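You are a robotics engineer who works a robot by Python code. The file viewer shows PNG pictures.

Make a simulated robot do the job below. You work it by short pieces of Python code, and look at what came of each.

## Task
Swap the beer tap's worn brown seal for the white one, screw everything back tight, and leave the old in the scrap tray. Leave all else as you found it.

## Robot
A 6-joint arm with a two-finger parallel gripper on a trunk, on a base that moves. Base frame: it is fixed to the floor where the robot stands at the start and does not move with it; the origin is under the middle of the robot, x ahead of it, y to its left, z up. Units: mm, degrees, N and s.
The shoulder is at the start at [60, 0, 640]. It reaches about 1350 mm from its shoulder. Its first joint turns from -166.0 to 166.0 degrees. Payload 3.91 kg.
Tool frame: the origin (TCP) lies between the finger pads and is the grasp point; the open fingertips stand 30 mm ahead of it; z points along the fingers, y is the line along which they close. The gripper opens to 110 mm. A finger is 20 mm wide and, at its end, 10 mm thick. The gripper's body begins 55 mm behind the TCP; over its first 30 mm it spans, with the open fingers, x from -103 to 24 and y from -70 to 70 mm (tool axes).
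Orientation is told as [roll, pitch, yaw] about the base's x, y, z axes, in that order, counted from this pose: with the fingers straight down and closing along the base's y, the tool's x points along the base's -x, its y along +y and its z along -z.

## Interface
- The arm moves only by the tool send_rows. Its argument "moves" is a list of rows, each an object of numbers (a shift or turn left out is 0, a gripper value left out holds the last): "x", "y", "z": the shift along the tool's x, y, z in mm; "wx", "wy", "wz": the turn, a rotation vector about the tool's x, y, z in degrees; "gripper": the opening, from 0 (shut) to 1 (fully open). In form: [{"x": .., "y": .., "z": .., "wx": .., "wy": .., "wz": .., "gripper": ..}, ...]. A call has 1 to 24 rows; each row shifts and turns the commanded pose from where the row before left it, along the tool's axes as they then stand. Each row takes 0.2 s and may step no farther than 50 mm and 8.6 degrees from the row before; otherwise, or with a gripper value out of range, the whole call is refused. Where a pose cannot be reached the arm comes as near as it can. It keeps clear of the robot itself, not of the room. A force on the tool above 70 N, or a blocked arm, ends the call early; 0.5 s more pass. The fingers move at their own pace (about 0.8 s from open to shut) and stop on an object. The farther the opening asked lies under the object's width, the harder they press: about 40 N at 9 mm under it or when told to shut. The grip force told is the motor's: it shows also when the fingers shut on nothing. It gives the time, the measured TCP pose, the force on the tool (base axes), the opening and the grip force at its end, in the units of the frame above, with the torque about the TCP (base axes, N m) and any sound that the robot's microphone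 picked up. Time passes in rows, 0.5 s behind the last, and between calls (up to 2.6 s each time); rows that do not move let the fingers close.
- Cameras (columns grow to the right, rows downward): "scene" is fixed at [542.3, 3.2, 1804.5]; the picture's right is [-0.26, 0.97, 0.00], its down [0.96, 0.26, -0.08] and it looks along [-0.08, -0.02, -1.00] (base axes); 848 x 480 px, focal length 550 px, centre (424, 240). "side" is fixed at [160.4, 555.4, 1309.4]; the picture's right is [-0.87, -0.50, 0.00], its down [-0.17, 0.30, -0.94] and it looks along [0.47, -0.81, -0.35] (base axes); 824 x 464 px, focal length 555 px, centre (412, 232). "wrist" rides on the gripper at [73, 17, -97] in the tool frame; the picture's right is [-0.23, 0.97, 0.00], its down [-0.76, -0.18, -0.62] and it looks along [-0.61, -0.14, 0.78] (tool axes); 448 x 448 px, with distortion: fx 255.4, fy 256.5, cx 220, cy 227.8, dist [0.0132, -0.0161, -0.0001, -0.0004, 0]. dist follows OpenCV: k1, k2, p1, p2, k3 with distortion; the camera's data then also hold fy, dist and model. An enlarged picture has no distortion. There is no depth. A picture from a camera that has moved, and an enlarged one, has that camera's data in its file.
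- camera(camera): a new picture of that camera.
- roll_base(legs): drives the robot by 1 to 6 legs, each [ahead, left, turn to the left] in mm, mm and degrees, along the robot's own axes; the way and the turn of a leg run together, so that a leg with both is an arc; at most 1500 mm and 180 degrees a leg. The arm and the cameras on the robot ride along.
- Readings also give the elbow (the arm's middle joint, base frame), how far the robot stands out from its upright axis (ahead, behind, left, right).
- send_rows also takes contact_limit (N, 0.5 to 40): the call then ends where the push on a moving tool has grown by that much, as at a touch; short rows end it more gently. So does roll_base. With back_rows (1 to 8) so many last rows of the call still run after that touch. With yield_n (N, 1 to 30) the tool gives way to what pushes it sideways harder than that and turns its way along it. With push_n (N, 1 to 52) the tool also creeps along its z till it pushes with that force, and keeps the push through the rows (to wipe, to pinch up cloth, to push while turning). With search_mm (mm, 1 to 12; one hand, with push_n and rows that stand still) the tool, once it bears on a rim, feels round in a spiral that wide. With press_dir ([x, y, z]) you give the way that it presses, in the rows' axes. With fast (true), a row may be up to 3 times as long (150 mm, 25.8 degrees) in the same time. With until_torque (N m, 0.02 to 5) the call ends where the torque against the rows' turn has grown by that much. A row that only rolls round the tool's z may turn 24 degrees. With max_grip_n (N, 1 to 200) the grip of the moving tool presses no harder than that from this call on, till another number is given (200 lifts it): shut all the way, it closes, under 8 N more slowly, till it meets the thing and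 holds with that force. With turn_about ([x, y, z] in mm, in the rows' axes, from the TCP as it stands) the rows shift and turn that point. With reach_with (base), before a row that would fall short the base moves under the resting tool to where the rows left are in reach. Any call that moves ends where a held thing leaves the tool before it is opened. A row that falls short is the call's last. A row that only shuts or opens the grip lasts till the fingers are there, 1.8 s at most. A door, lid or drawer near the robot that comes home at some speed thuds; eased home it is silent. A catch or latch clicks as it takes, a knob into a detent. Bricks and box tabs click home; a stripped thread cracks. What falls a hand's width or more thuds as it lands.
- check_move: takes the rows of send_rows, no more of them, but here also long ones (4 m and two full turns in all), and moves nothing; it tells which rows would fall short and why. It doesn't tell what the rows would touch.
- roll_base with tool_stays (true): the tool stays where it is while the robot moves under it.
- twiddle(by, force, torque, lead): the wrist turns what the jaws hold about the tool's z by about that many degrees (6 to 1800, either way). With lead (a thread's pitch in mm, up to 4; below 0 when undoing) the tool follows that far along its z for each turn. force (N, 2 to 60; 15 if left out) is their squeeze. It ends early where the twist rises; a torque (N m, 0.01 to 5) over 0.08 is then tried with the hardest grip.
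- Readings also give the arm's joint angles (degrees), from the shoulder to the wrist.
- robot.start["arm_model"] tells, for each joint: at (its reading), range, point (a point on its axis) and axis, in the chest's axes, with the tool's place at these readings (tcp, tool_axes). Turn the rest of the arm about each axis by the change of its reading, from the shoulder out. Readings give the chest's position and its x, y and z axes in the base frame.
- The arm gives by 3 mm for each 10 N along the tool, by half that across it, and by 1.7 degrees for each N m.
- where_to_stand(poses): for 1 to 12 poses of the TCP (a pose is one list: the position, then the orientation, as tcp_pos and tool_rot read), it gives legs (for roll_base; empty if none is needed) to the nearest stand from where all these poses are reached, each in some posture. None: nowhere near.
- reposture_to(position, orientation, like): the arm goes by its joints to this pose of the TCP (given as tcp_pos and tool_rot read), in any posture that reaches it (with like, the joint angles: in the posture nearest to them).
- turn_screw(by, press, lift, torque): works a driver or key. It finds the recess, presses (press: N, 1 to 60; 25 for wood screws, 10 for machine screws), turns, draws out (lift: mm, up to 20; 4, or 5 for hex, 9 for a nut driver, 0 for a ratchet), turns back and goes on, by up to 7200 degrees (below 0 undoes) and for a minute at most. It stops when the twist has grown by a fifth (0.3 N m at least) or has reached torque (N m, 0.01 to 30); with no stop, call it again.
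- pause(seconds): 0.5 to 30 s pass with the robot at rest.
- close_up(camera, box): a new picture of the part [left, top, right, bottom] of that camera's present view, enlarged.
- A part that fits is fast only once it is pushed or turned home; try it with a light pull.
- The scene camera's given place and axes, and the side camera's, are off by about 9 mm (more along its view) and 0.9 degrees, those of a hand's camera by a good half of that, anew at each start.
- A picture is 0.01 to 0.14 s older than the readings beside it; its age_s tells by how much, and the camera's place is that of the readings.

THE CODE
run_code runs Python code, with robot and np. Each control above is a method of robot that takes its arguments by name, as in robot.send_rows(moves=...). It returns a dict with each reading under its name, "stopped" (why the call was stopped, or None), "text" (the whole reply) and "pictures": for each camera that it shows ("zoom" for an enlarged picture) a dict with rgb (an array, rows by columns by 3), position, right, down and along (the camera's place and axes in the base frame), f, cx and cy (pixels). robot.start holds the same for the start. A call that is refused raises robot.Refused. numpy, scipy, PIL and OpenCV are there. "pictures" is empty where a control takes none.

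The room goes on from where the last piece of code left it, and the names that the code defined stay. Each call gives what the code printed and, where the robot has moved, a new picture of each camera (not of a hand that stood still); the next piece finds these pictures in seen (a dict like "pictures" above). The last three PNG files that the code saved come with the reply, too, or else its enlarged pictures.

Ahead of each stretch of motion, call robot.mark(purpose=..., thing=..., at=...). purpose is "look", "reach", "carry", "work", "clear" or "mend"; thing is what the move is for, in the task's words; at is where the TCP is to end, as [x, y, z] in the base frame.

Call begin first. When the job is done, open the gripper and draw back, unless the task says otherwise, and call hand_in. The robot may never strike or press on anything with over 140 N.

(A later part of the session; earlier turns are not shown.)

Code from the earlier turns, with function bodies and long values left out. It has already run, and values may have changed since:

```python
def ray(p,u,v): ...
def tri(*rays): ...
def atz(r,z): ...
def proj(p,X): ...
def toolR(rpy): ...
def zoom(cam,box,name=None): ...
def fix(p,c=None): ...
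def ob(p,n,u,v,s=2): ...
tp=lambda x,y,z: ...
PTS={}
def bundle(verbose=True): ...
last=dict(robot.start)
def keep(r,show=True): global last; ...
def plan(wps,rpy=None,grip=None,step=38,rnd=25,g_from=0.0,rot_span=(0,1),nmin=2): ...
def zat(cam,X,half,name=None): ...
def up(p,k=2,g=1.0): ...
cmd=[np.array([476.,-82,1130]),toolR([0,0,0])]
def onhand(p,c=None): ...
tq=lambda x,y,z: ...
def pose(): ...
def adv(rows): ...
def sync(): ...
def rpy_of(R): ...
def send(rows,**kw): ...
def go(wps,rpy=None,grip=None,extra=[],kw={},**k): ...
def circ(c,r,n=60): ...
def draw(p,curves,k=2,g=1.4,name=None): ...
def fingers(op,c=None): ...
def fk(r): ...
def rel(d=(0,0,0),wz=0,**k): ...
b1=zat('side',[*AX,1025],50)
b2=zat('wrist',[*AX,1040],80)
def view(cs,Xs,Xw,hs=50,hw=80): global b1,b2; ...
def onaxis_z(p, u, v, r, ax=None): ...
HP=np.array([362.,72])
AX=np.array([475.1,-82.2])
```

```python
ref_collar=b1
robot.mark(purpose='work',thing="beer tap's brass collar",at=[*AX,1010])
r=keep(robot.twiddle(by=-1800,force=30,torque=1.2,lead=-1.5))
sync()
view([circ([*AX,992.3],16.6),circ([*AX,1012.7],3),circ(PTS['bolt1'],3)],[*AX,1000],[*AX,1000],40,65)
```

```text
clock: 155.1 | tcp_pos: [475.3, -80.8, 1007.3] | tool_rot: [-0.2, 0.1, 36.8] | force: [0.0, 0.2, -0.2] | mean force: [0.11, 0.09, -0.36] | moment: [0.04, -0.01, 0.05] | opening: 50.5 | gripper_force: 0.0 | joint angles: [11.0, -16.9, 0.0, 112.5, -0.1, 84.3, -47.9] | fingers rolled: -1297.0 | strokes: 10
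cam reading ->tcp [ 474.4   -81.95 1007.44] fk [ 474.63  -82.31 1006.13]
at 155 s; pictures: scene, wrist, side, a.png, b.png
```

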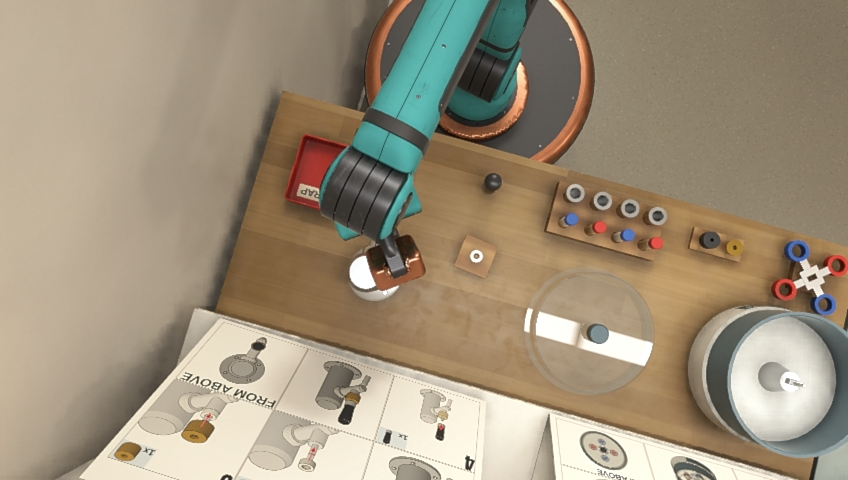

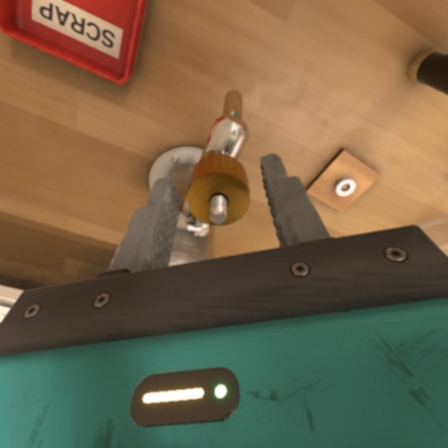

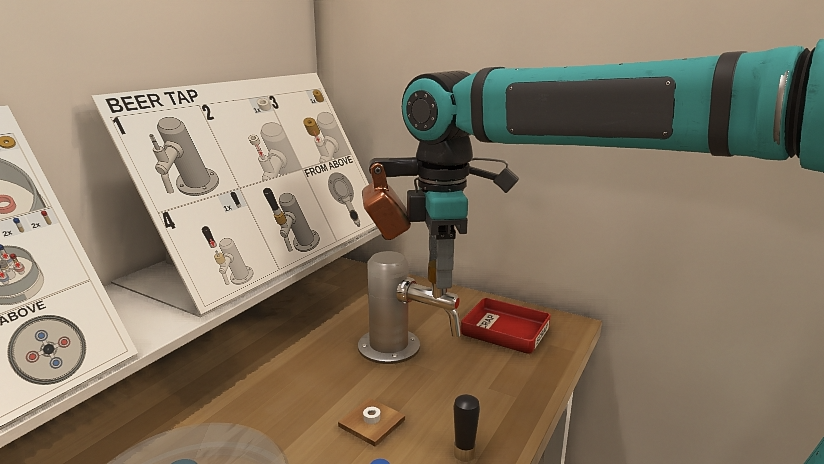

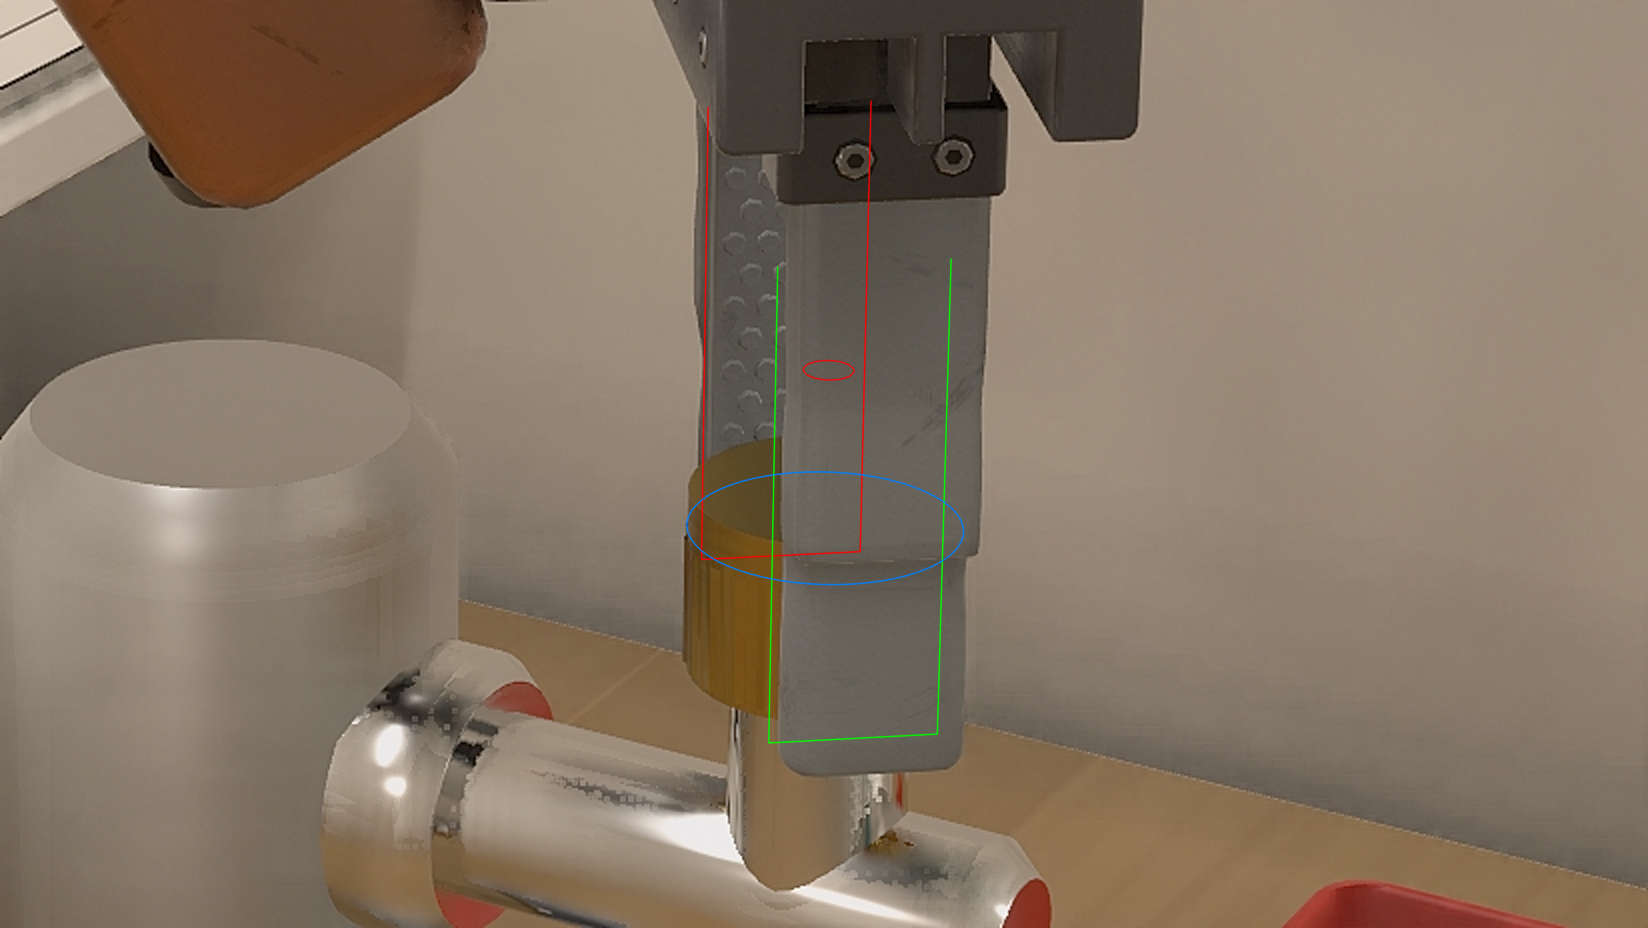

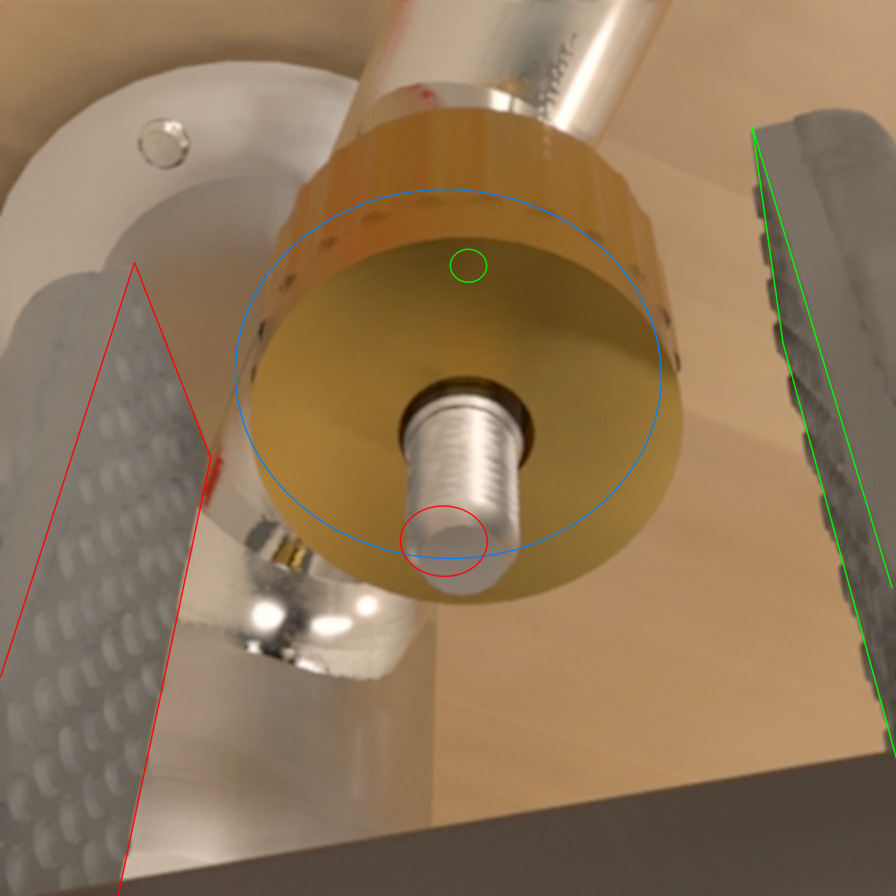

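```python
def sync():
    cmd[0]=.5*(np.array(last['tcp_pos'],float)+[0,-1.4,-.5])+.5*(fk(last)+[3.2,-1.0,-2.3]);cmd[1]=toolR(last['tool_rot'])
r=keep(robot.twiddle(by=-1080,force=30,torque=1.2,lead=-1.5))
sync()
view([circ([*AX,992.3],16.6),circ([*AX,1012.7],3),circ(PTS['bolt1'],3)],[*AX,1000],[*AX,1000],40,65)
```

```text
clock: 168.3 | tcp_pos: [476.1, -81.4, 1012.8] | tool_rot: [-0.3, -0.3, 137.0] | force: [-0.5, 0.2, -0.8] | moment: [0.0, 0.0, 0.0] | opening: 32.3 | gripper_force: 28.3 | joint angles: [11.3, -16.8, 0.0, 111.8, 0.4, 85.0, -148.3] | fingers rolled: -280.0 | strokes: 3 | stopped: it has come off its thread and is still held
cam reading ->tcp [ 476.2   -81.27 1013.38] fk [ 475.25  -82.85 1012.11]
at 168 s; pictures: scene, wrist, side, a.png, b.png
```

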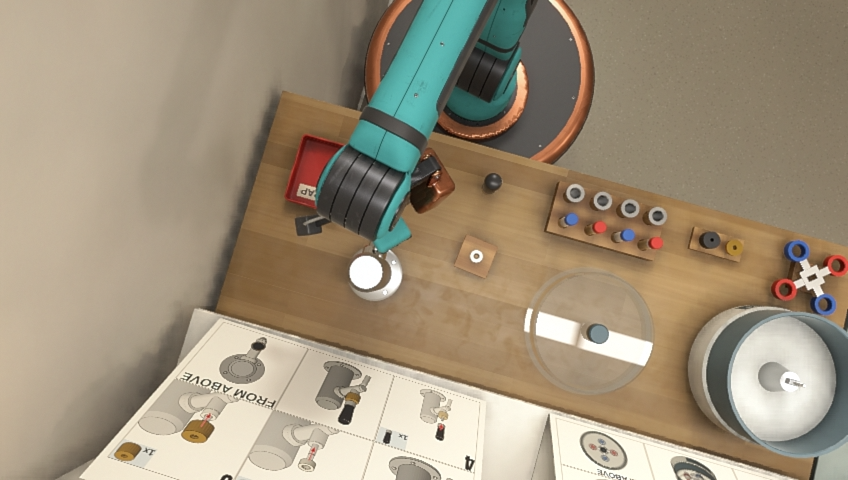

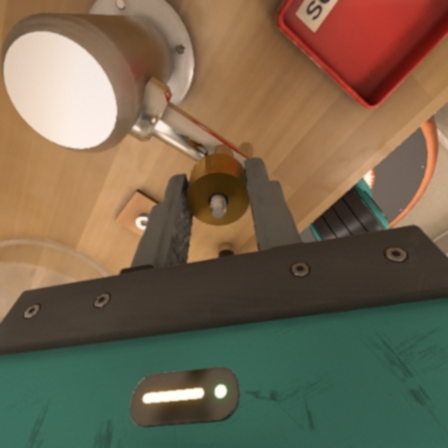

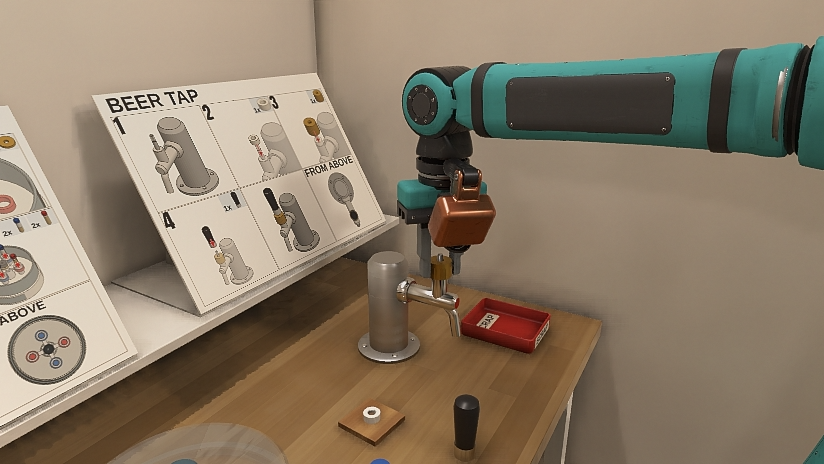

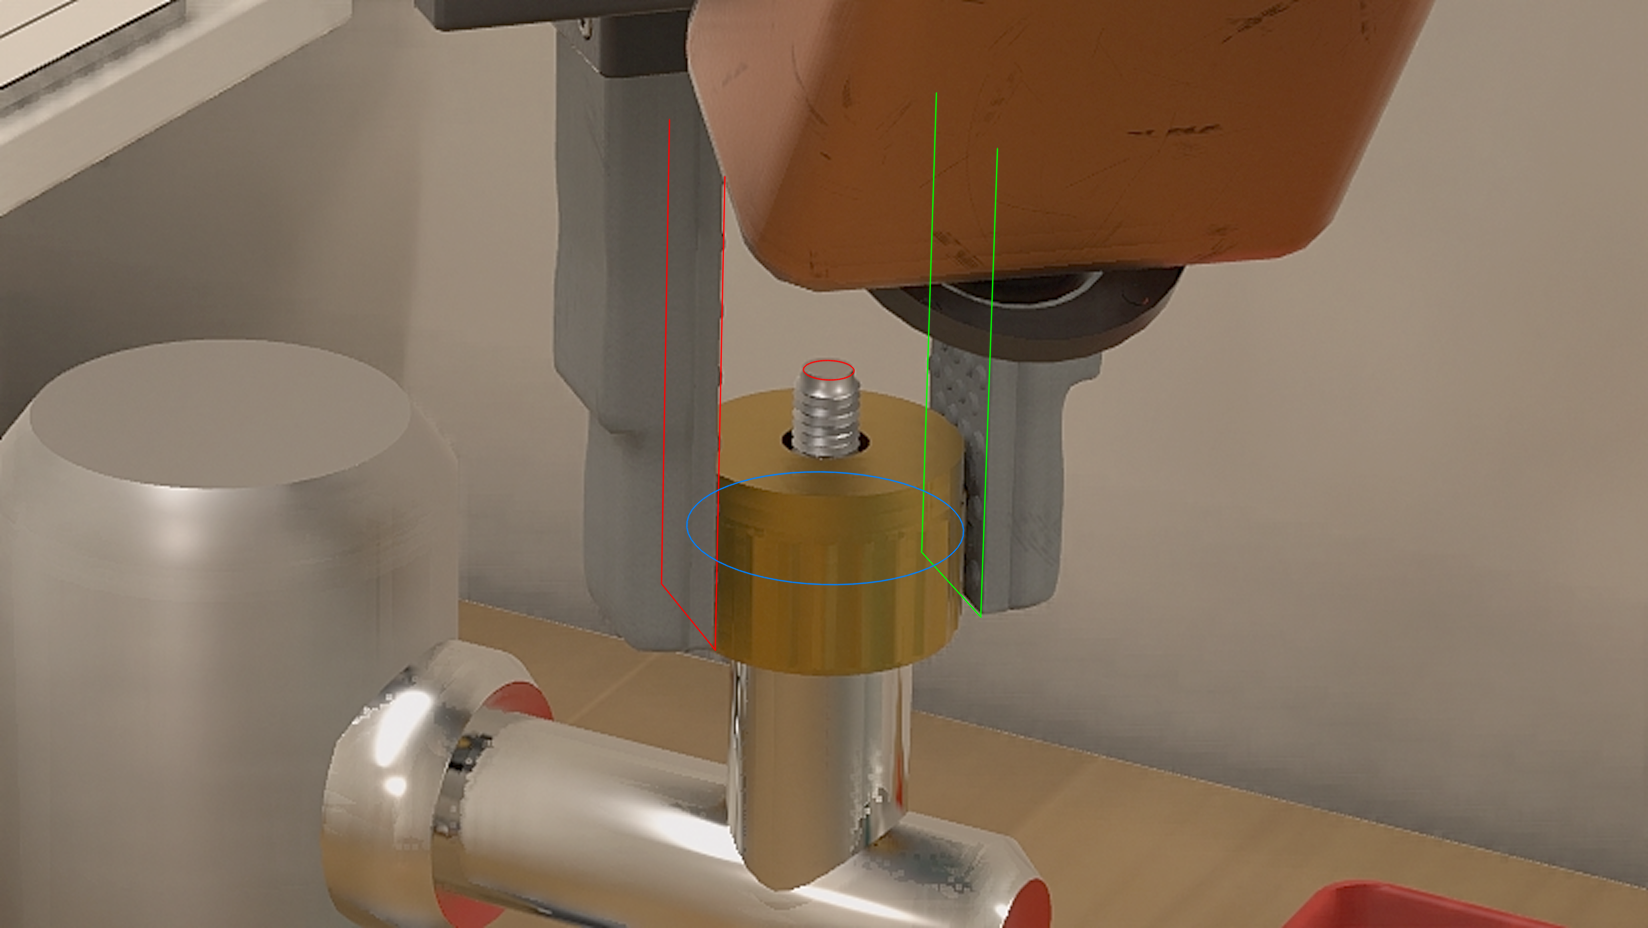

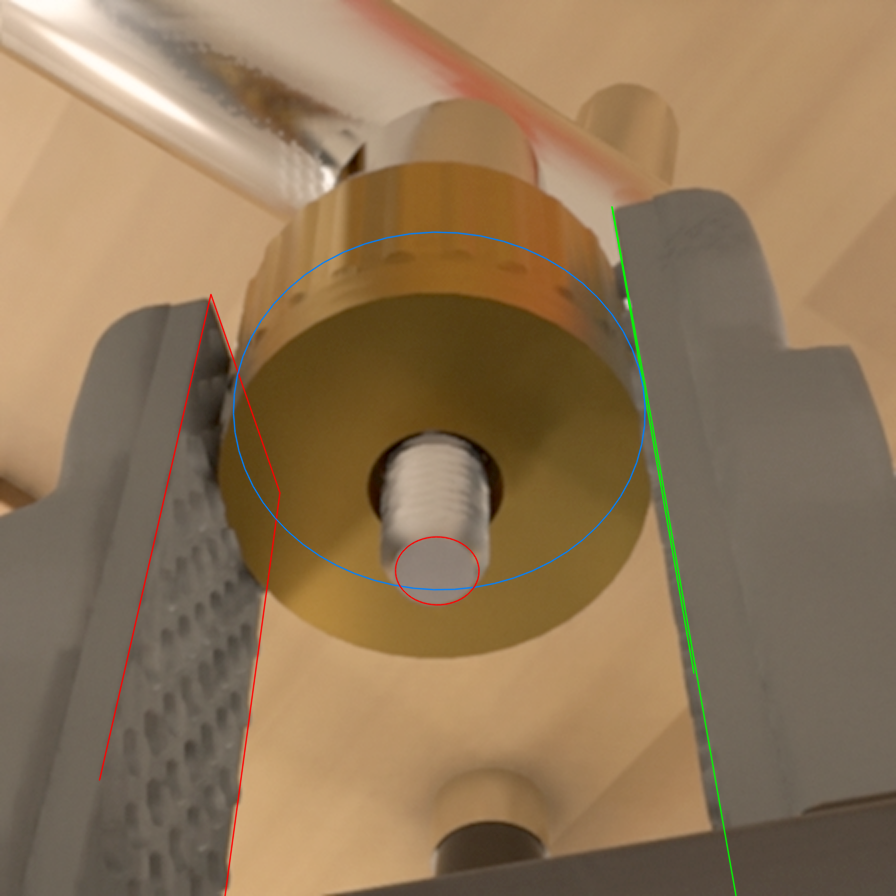

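```python
CL=cmd[0][2]-onaxis_z(b1,413,338,16.8);print('collar bottom under tcp',CL)
CP=np.array([420.,22])
robot.mark(purpose='carry',thing="beer tap's brass collar",at=[*CP,837+CL])
send([rel([0,0,4.6]) for i in range(10)],contact_limit=10)
view([circ([*cmd[0][:2],cmd[0][2]-CL+22.5],16.6),circ([*AX,1012.7],3),circ(PTS['bolt1'],3)],[*AX,1000],[*AX,1020],40,65)
```

```text
collar bottom under tcp 32.02474197208676
clock: 170.7 | tcp_pos: [476.2, -81.1, 1057.6] | tool_rot: [-0.3, -0.3, 137.0] | force: [-0.3, -0.3, -1.4] | moment: [0.0, 0.02, 0.03] | opening: 32.3 | gripper_force: 38.8 | joint angles: [11.3, -16.6, 0.0, 106.9, 0.4, 89.8, -148.2] | joints allow a turn about the tool's z of: [320.0, -20.0]
   cmd [ 475.68  -82.73 1058.4 ] [ -0.3  -0.3 137. ]
cam reading ->tcp [ 475.4   -79.17 1060.38] fk [ 475.14  -82.81 1057.55]
at 171 s; pictures: scene, wrist, side, a.png, b.png
```

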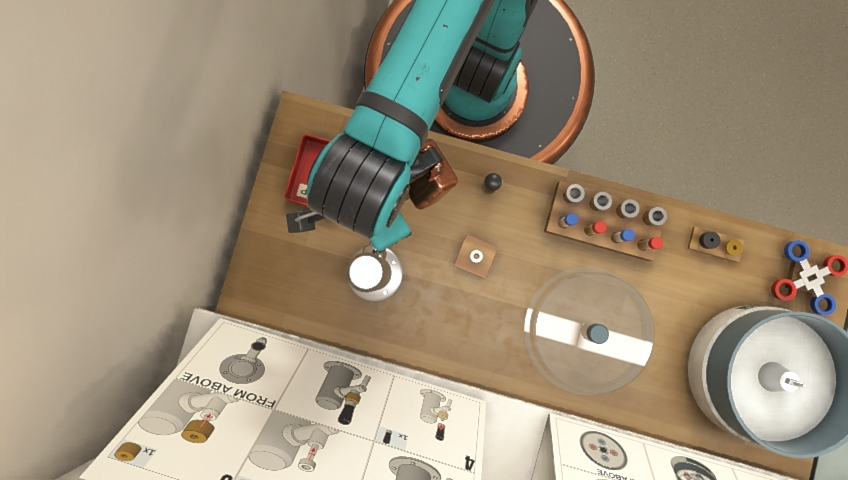

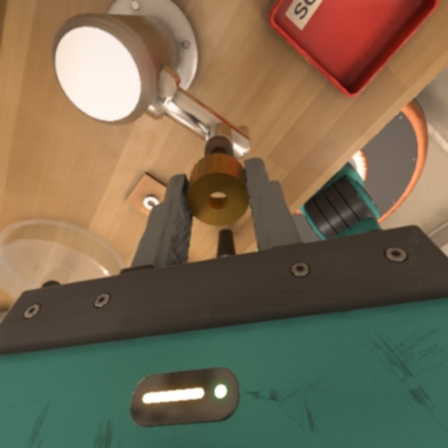

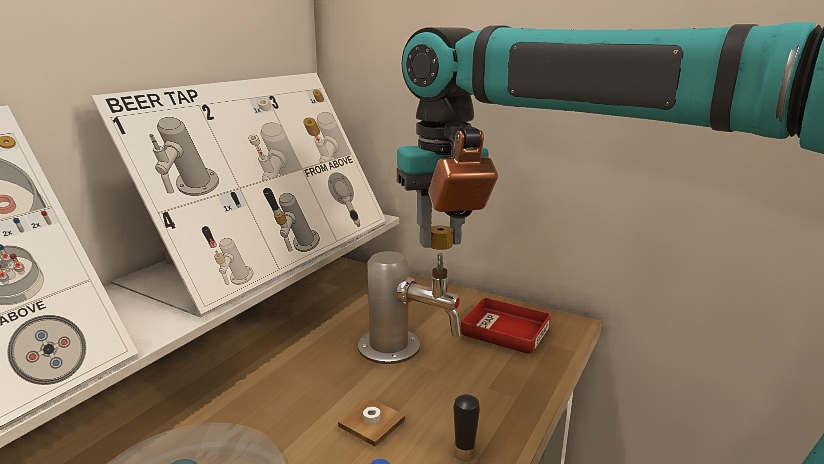

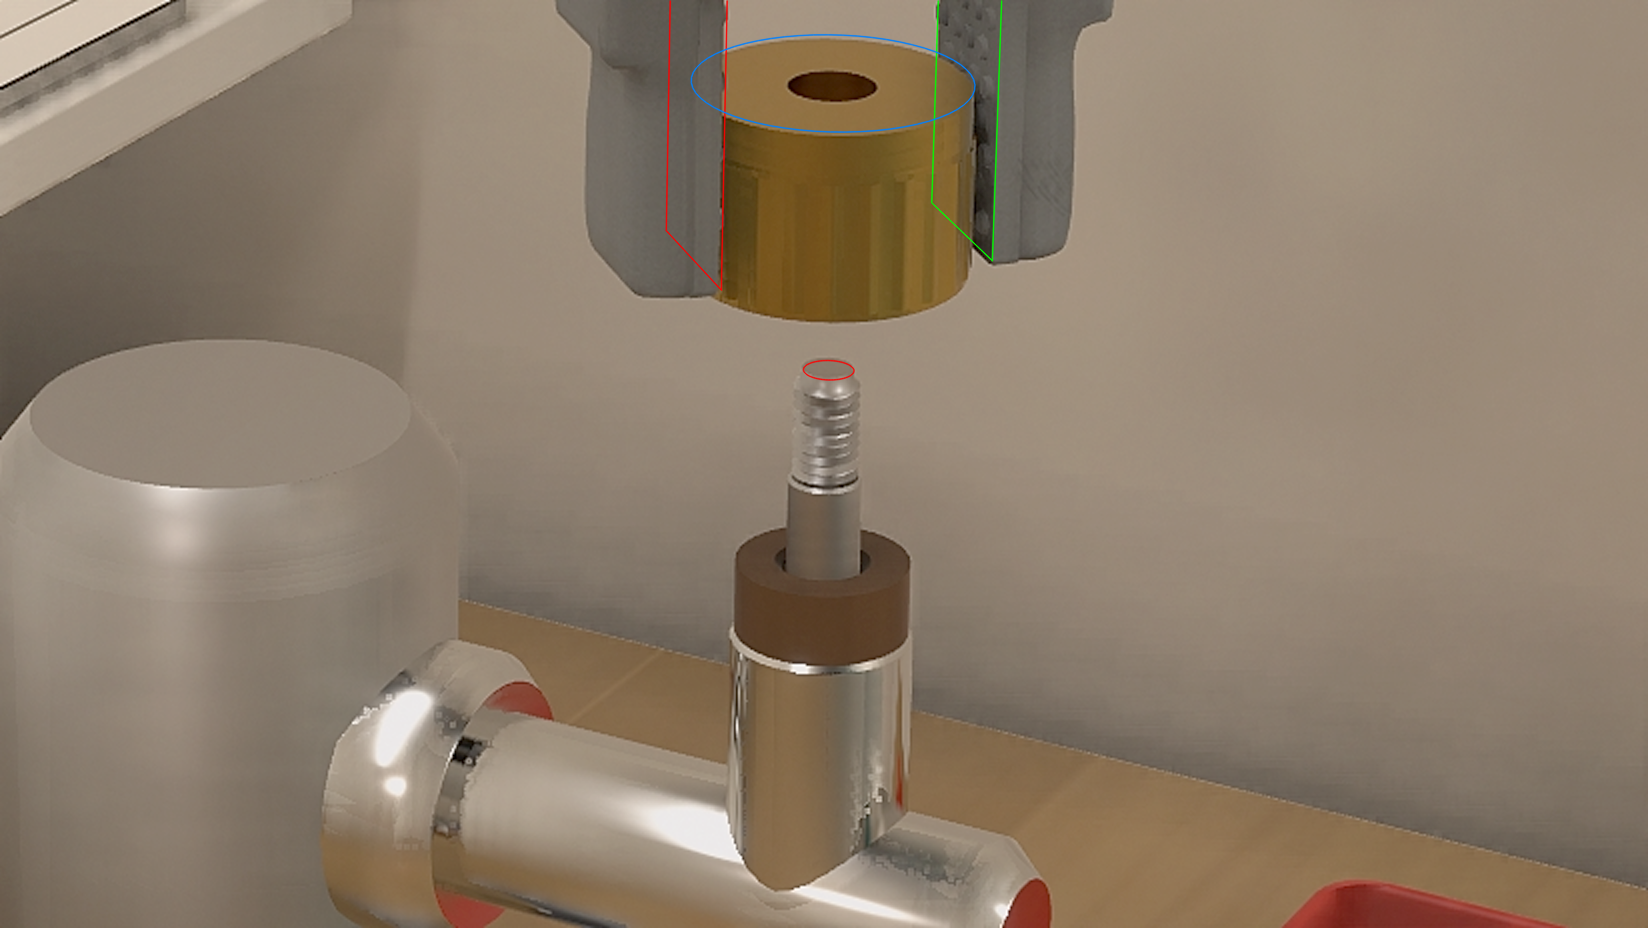

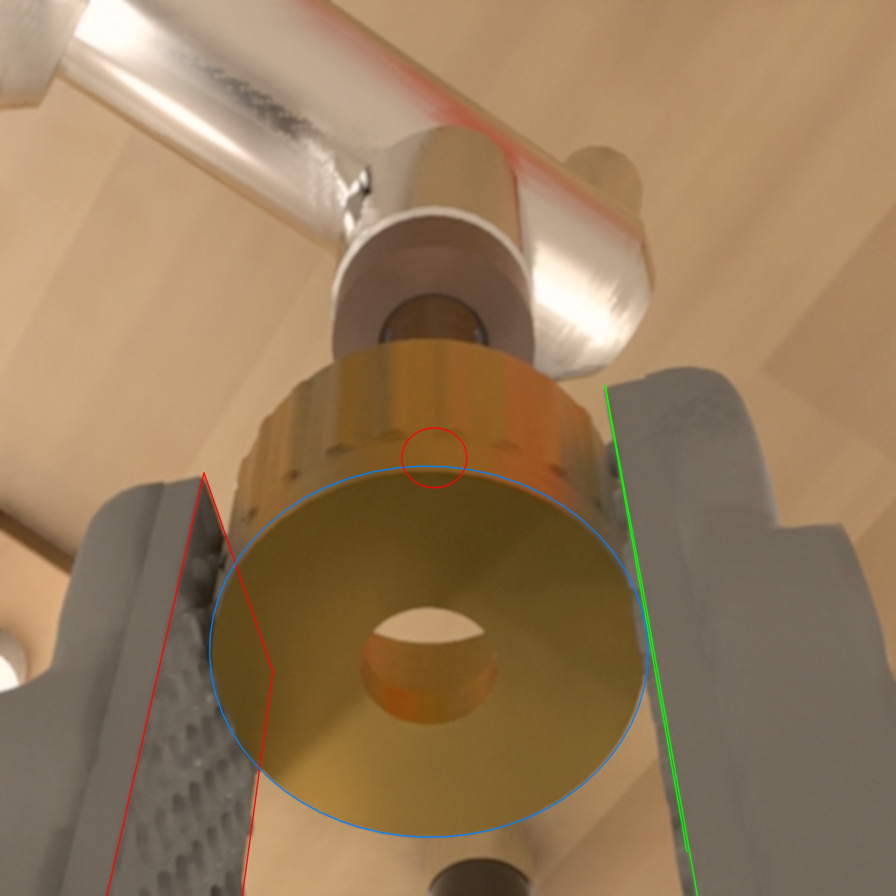

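```python
ref_seal=b1
ST=onaxis_z(b1,411,299.5,10.5);SB=onaxis_z(b1,410,332.5,10.5);print('seal top,bottom',ST,SB)
rows=plan([[470,-70,1068],[*CP,1050],[*CP,837+CL+14]],[0,0,0],None,rot_span=(0,.78),rnd=40)
print(len(rows),robot.check_move(moves=rows[:24])['text'])
send(rows)
send([rel([0,0,-4]),rel([0,0,-4])]+[rel([0,0,-1.5]) for i in range(8)],contact_limit=3)
view([circ([*cmd[0][:2],cmd[0][2]-CL+22.5],16.6),circ([*CP,837],16.8)],[*CP,860],[*CP,860],40,65)
```

```text
seal top,bottom 987.4666786325897 978.8257885797922
23 every row is in reach
clock: 175.6 | tcp_pos: [420.7, 23.4, 884.1] | tool_rot: [0.3, 0.1, 0.1] | force: [0.0, 0.7, -0.6] | moment: [-0.01, -0.03, -0.01] | opening: 32.3 | gripper_force: 39.6 | joint angles: [-3.5, -21.7, 0.0, 128.9, 0.3, 72.8, 3.3] | joints allow a turn about the tool's z of: [160.0, -170.0]
   cmd [420.    22.   883.02] [-0.  0. -0.]
clock: 177.6 | tcp_pos: [420.1, 22.4, 871.1] | tool_rot: [0.3, 0.0, 0.1] | force: [-0.6, 0.2, -0.3] | moment: [0.01, 0.02, -0.04] | opening: 32.3 | gripper_force: 39.0 | joint angles: [-3.4, -21.4, 0.0, 130.0, 0.3, 71.4, 3.2] | joints allow a turn about the tool's z of: [160.0, -170.0] | stopped in row 7: the force on the tool changed by as much as was asked; the commanded pose now lies on the row's line, as far along as the tool got
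STOPPED stopped in row 7: the force on the tool changed by as much as was asked; the commanded pose now lies on the row's line, as far along as the tool got
   cmd [420.22  21.04 870.99] [0.3 0.  0.1]
cam reading ->tcp [419.63  21.43 872.9 ] fk [420.33  20.89 870.98]
at 178 s; pictures: scene, wrist, side, a.png, b.png
```

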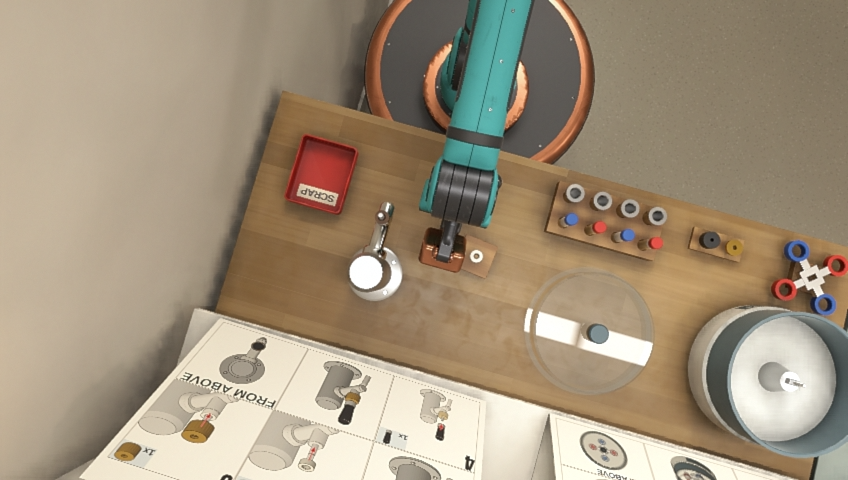

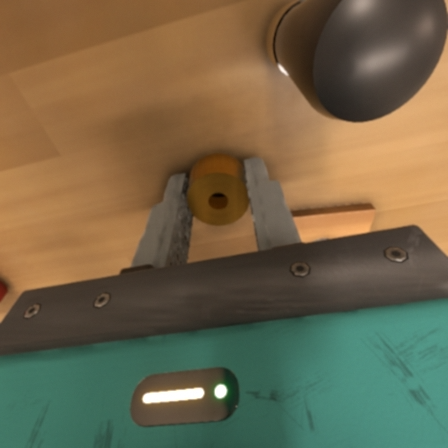

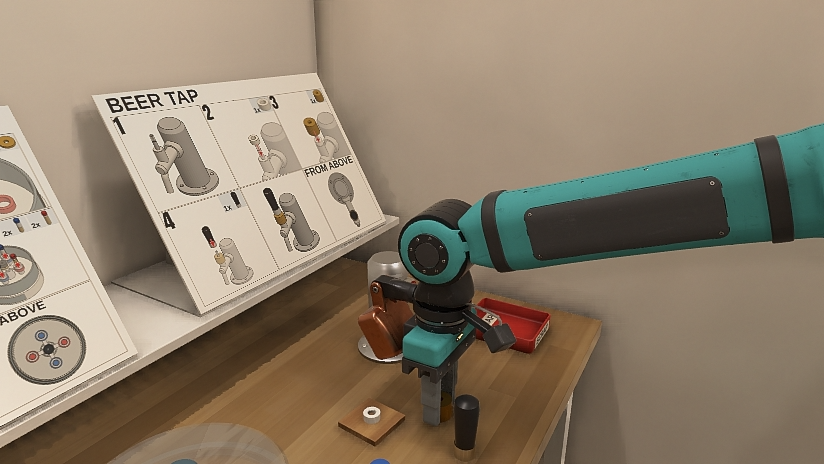

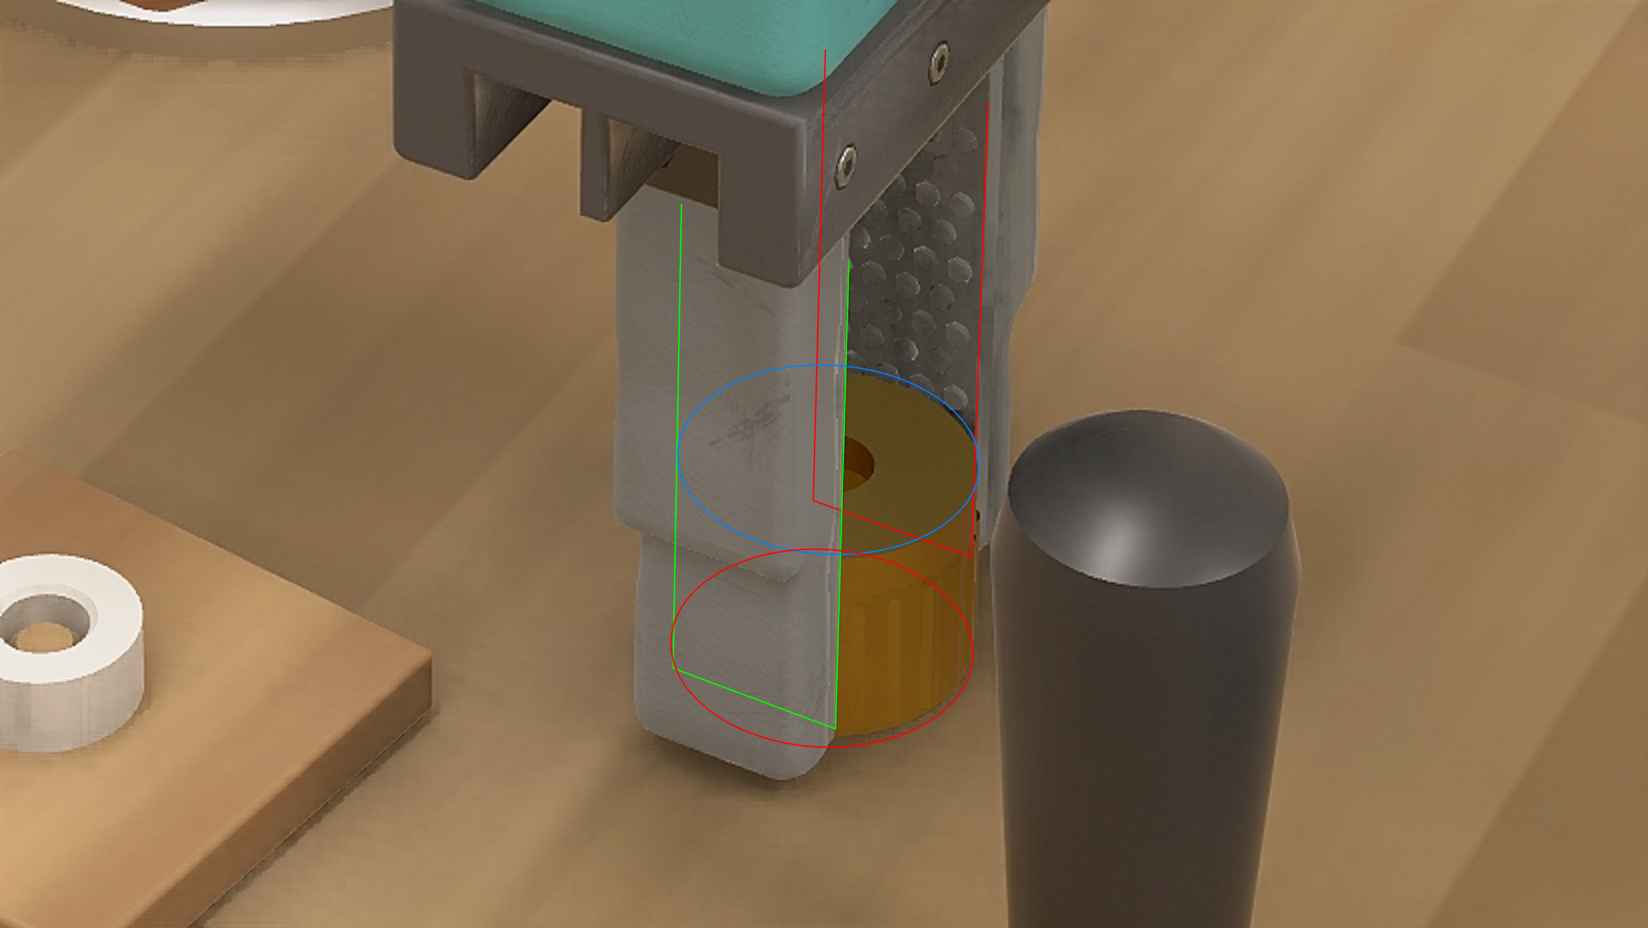

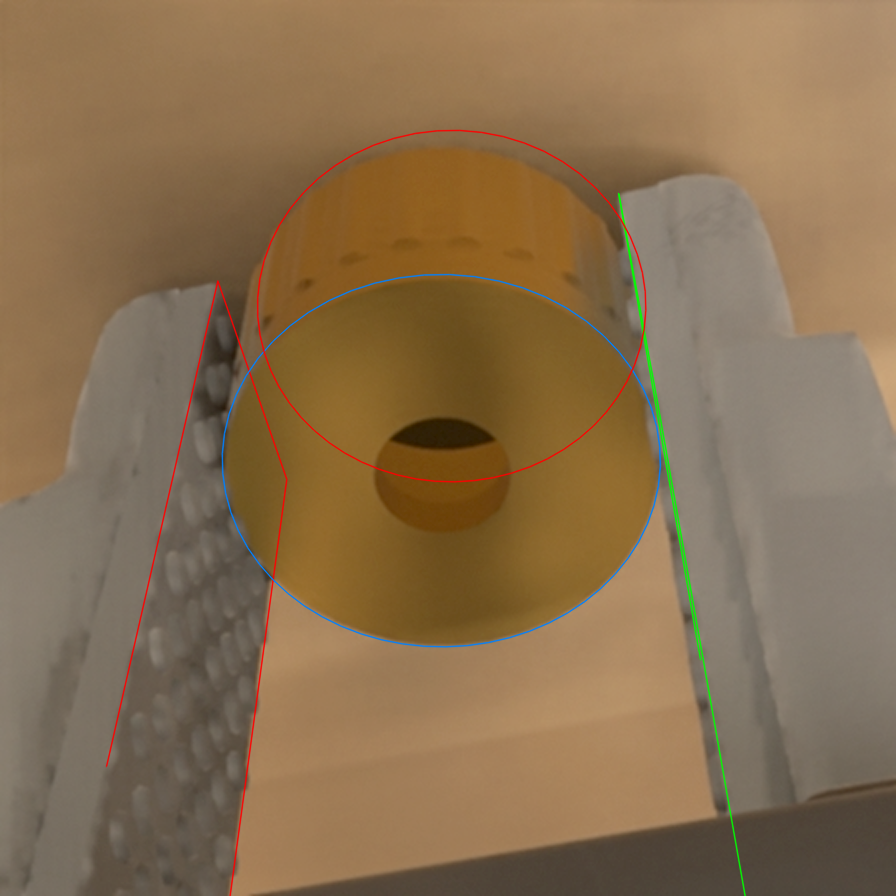

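```python
CPOSE=cmd[0].copy();ref_cw=b2
robot.mark(purpose='clear',thing="beer tap's brass collar",at=[*CP,930])
send([{'gripper':43/110}])
robot.mark(purpose='reach',thing="worn brown seal",at=[*AX,1010.5])
go([[*cmd[0][:2],1055],[AX[0]-3,AX[1]+5,1085],[*AX,1018]],[0,0,0],34,rnd=40,g_from=.3)
view([circ([*AX,987.5],10.5),circ([*AX,1012.7],3),circ(PTS['bolt1'],3)],[*AX,1000],[*AX,995],40,55)
```

```text
clock: 178.2 | tcp_pos: [420.2, 22.1, 871.1] | tool_rot: [0.3, 0.1, 0.1] | force: [-0.3, -0.3, -0.4] | mean force: [-0.18, 0.26, -0.09] | moment: [0.02, 0.01, 0.01] | opening: 43.3 | gripper_force: 0.1 | joint angles: [-3.4, -21.4, 0.0, 130.0, 0.3, 71.4, 3.1] | joints allow a turn about the tool's z of: [160.0, -170.0]
   cmd [420.22  21.04 870.99] [0.3 0.  0.1]
clock: 180.8 | tcp_pos: [475.7, -80.1, 1018.6] | tool_rot: [-0.1, 0.2, 0.1] | force: [-0.8, 0.2, -1.7] | moment: [0.0, 0.03, 0.03] | opening: 34.0 | gripper_force: 0.1 | joint angles: [10.8, -16.9, 0.0, 111.3, -0.1, 85.5, -10.9] | joints allow a turn about the tool's z of: [180.0, -160.0]
   cmd [ 475.1  -82.2 1018. ] [-0.  0. -0.]
cam reading ->tcp [ 475.1  -81.3 1019.7] fk [ 475.06  -80.86 1017.59]
at 181 s; pictures: scene, wrist, side, a.png, b.png
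```

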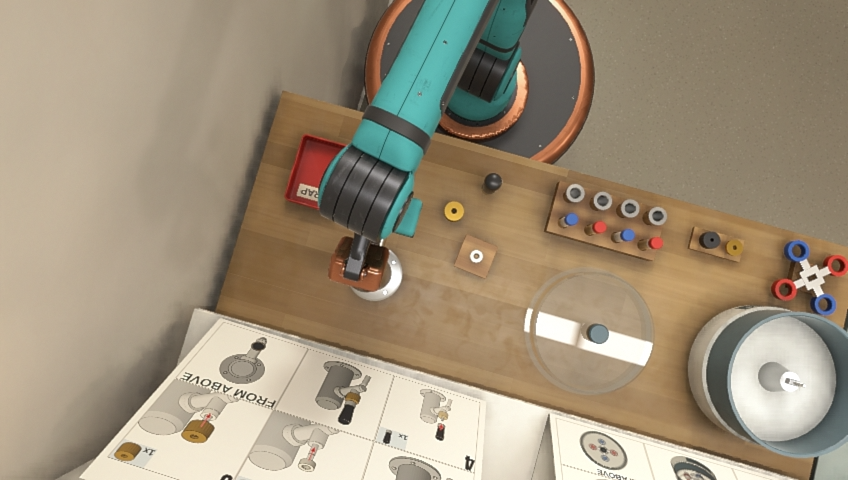

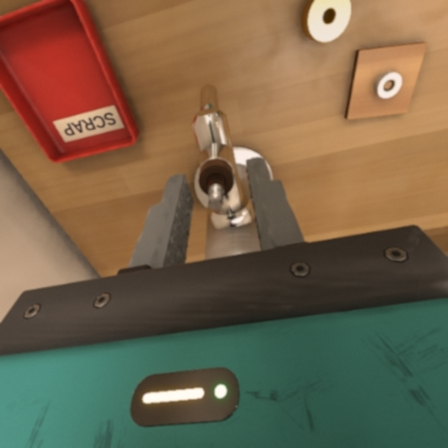

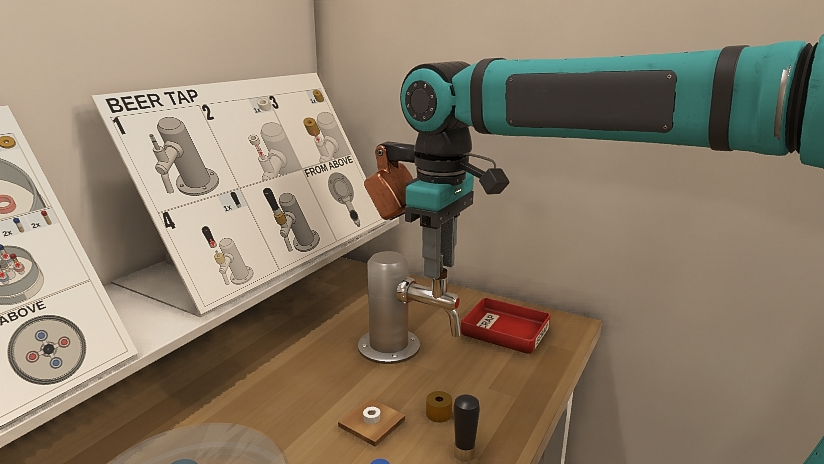

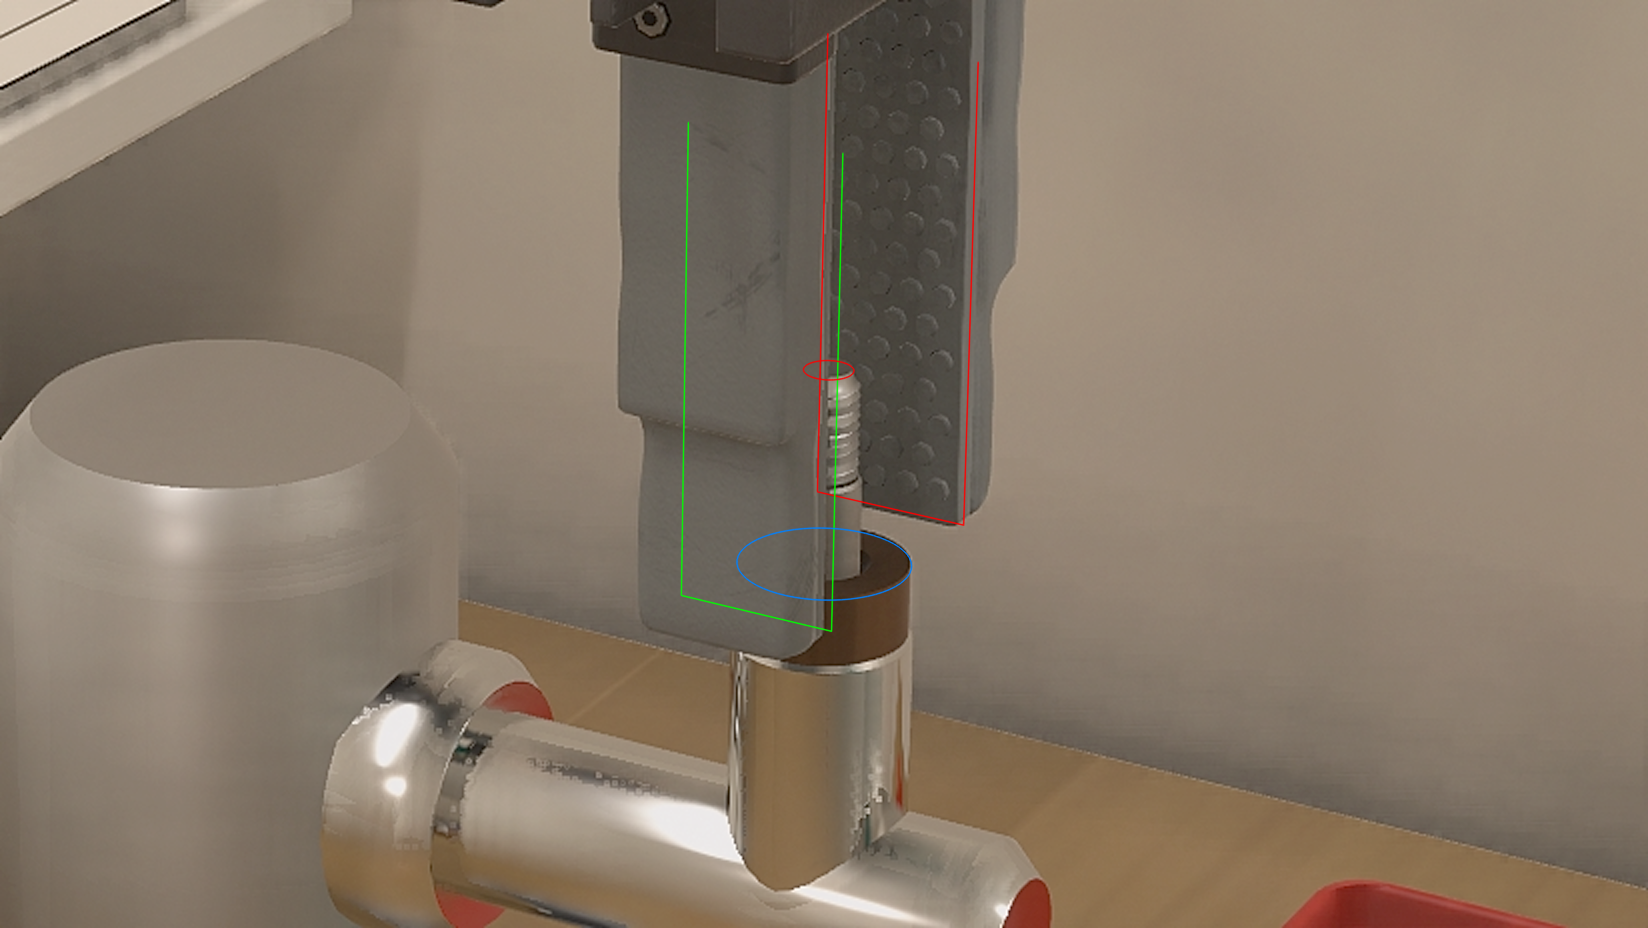

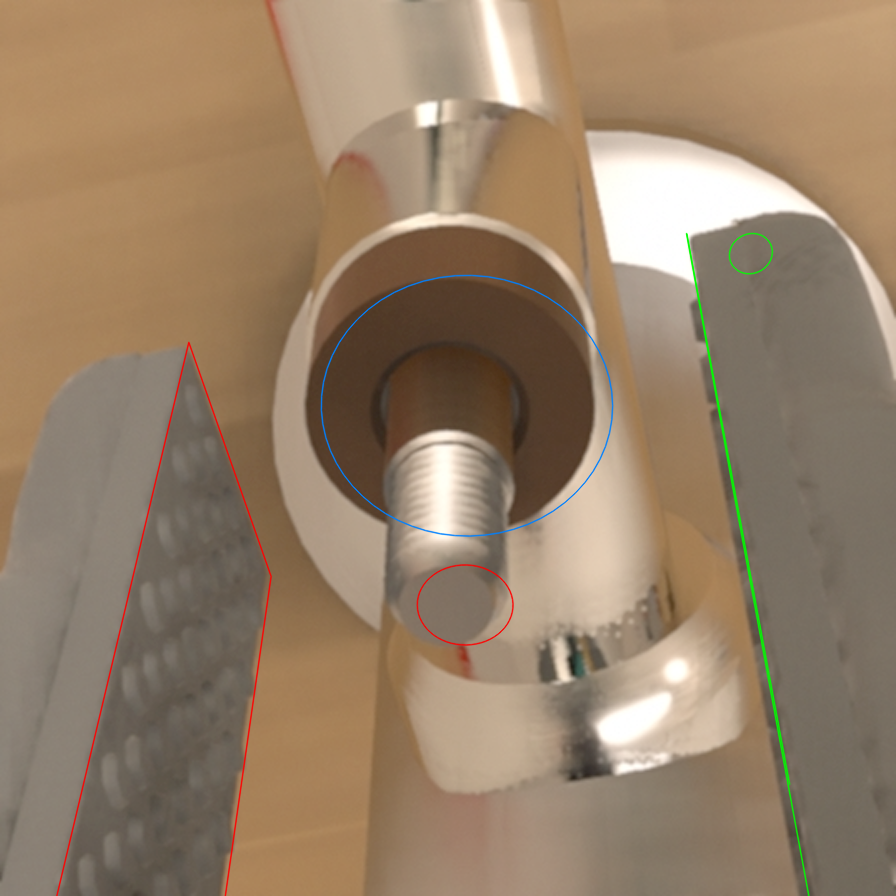

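```python
cmd[0]=np.array([475.3,-81.05,1018.2])
go([[*AX,1010.3]],None,None,step=5,extra=[{}])
send([{'gripper':0},{},{}],max_grip_n=20)
view([circ([*AX,987.5],10.5),circ([*AX,1012.7],3),circ(PTS['bolt1'],3)],[*AX,1000],[*AX,995],40,55)
```

```text
clock: 181.7 | tcp_pos: [475.6, -82.0, 1010.2] | tool_rot: [-0.2, 0.0, 0.1] | force: [1.1, 0.2, 0.2] | moment: [0.0, 0.0, -0.05] | opening: 34.0 | gripper_force: 0.1 | joint angles: [11.1, -16.9, 0.0, 112.2, -0.1, 84.6, -11.2] | joints allow a turn about the tool's z of: [180.0, -160.0]
   cmd [ 475.1  -82.2 1010.3] [-0.  0. -0.]
clock: 183.0 | tcp_pos: [475.4, -81.7, 1010.2] | tool_rot: [-0.2, 0.1, 0.1] | force: [0.0, -0.6, 0.2] | mean force: [0.0, -0.09, 0.02] | moment: [-0.02, 0.02, -0.01] | opening: 20.0 | gripper_force: 18.6 | joint angles: [11.0, -16.9, 0.0, 112.2, -0.2, 84.7, -11.2] | joints allow a turn about the tool's z of: [180.0, -160.0]
   cmd [ 475.1  -82.2 1010.3] [-0.  0. -0.]
cam reading ->tcp [ 473.1  -81.6 1010.5] fk [ 474.23  -82.59 1009.01]
at 183 s; pictures: scene, wrist, side, a.png, b.png
```

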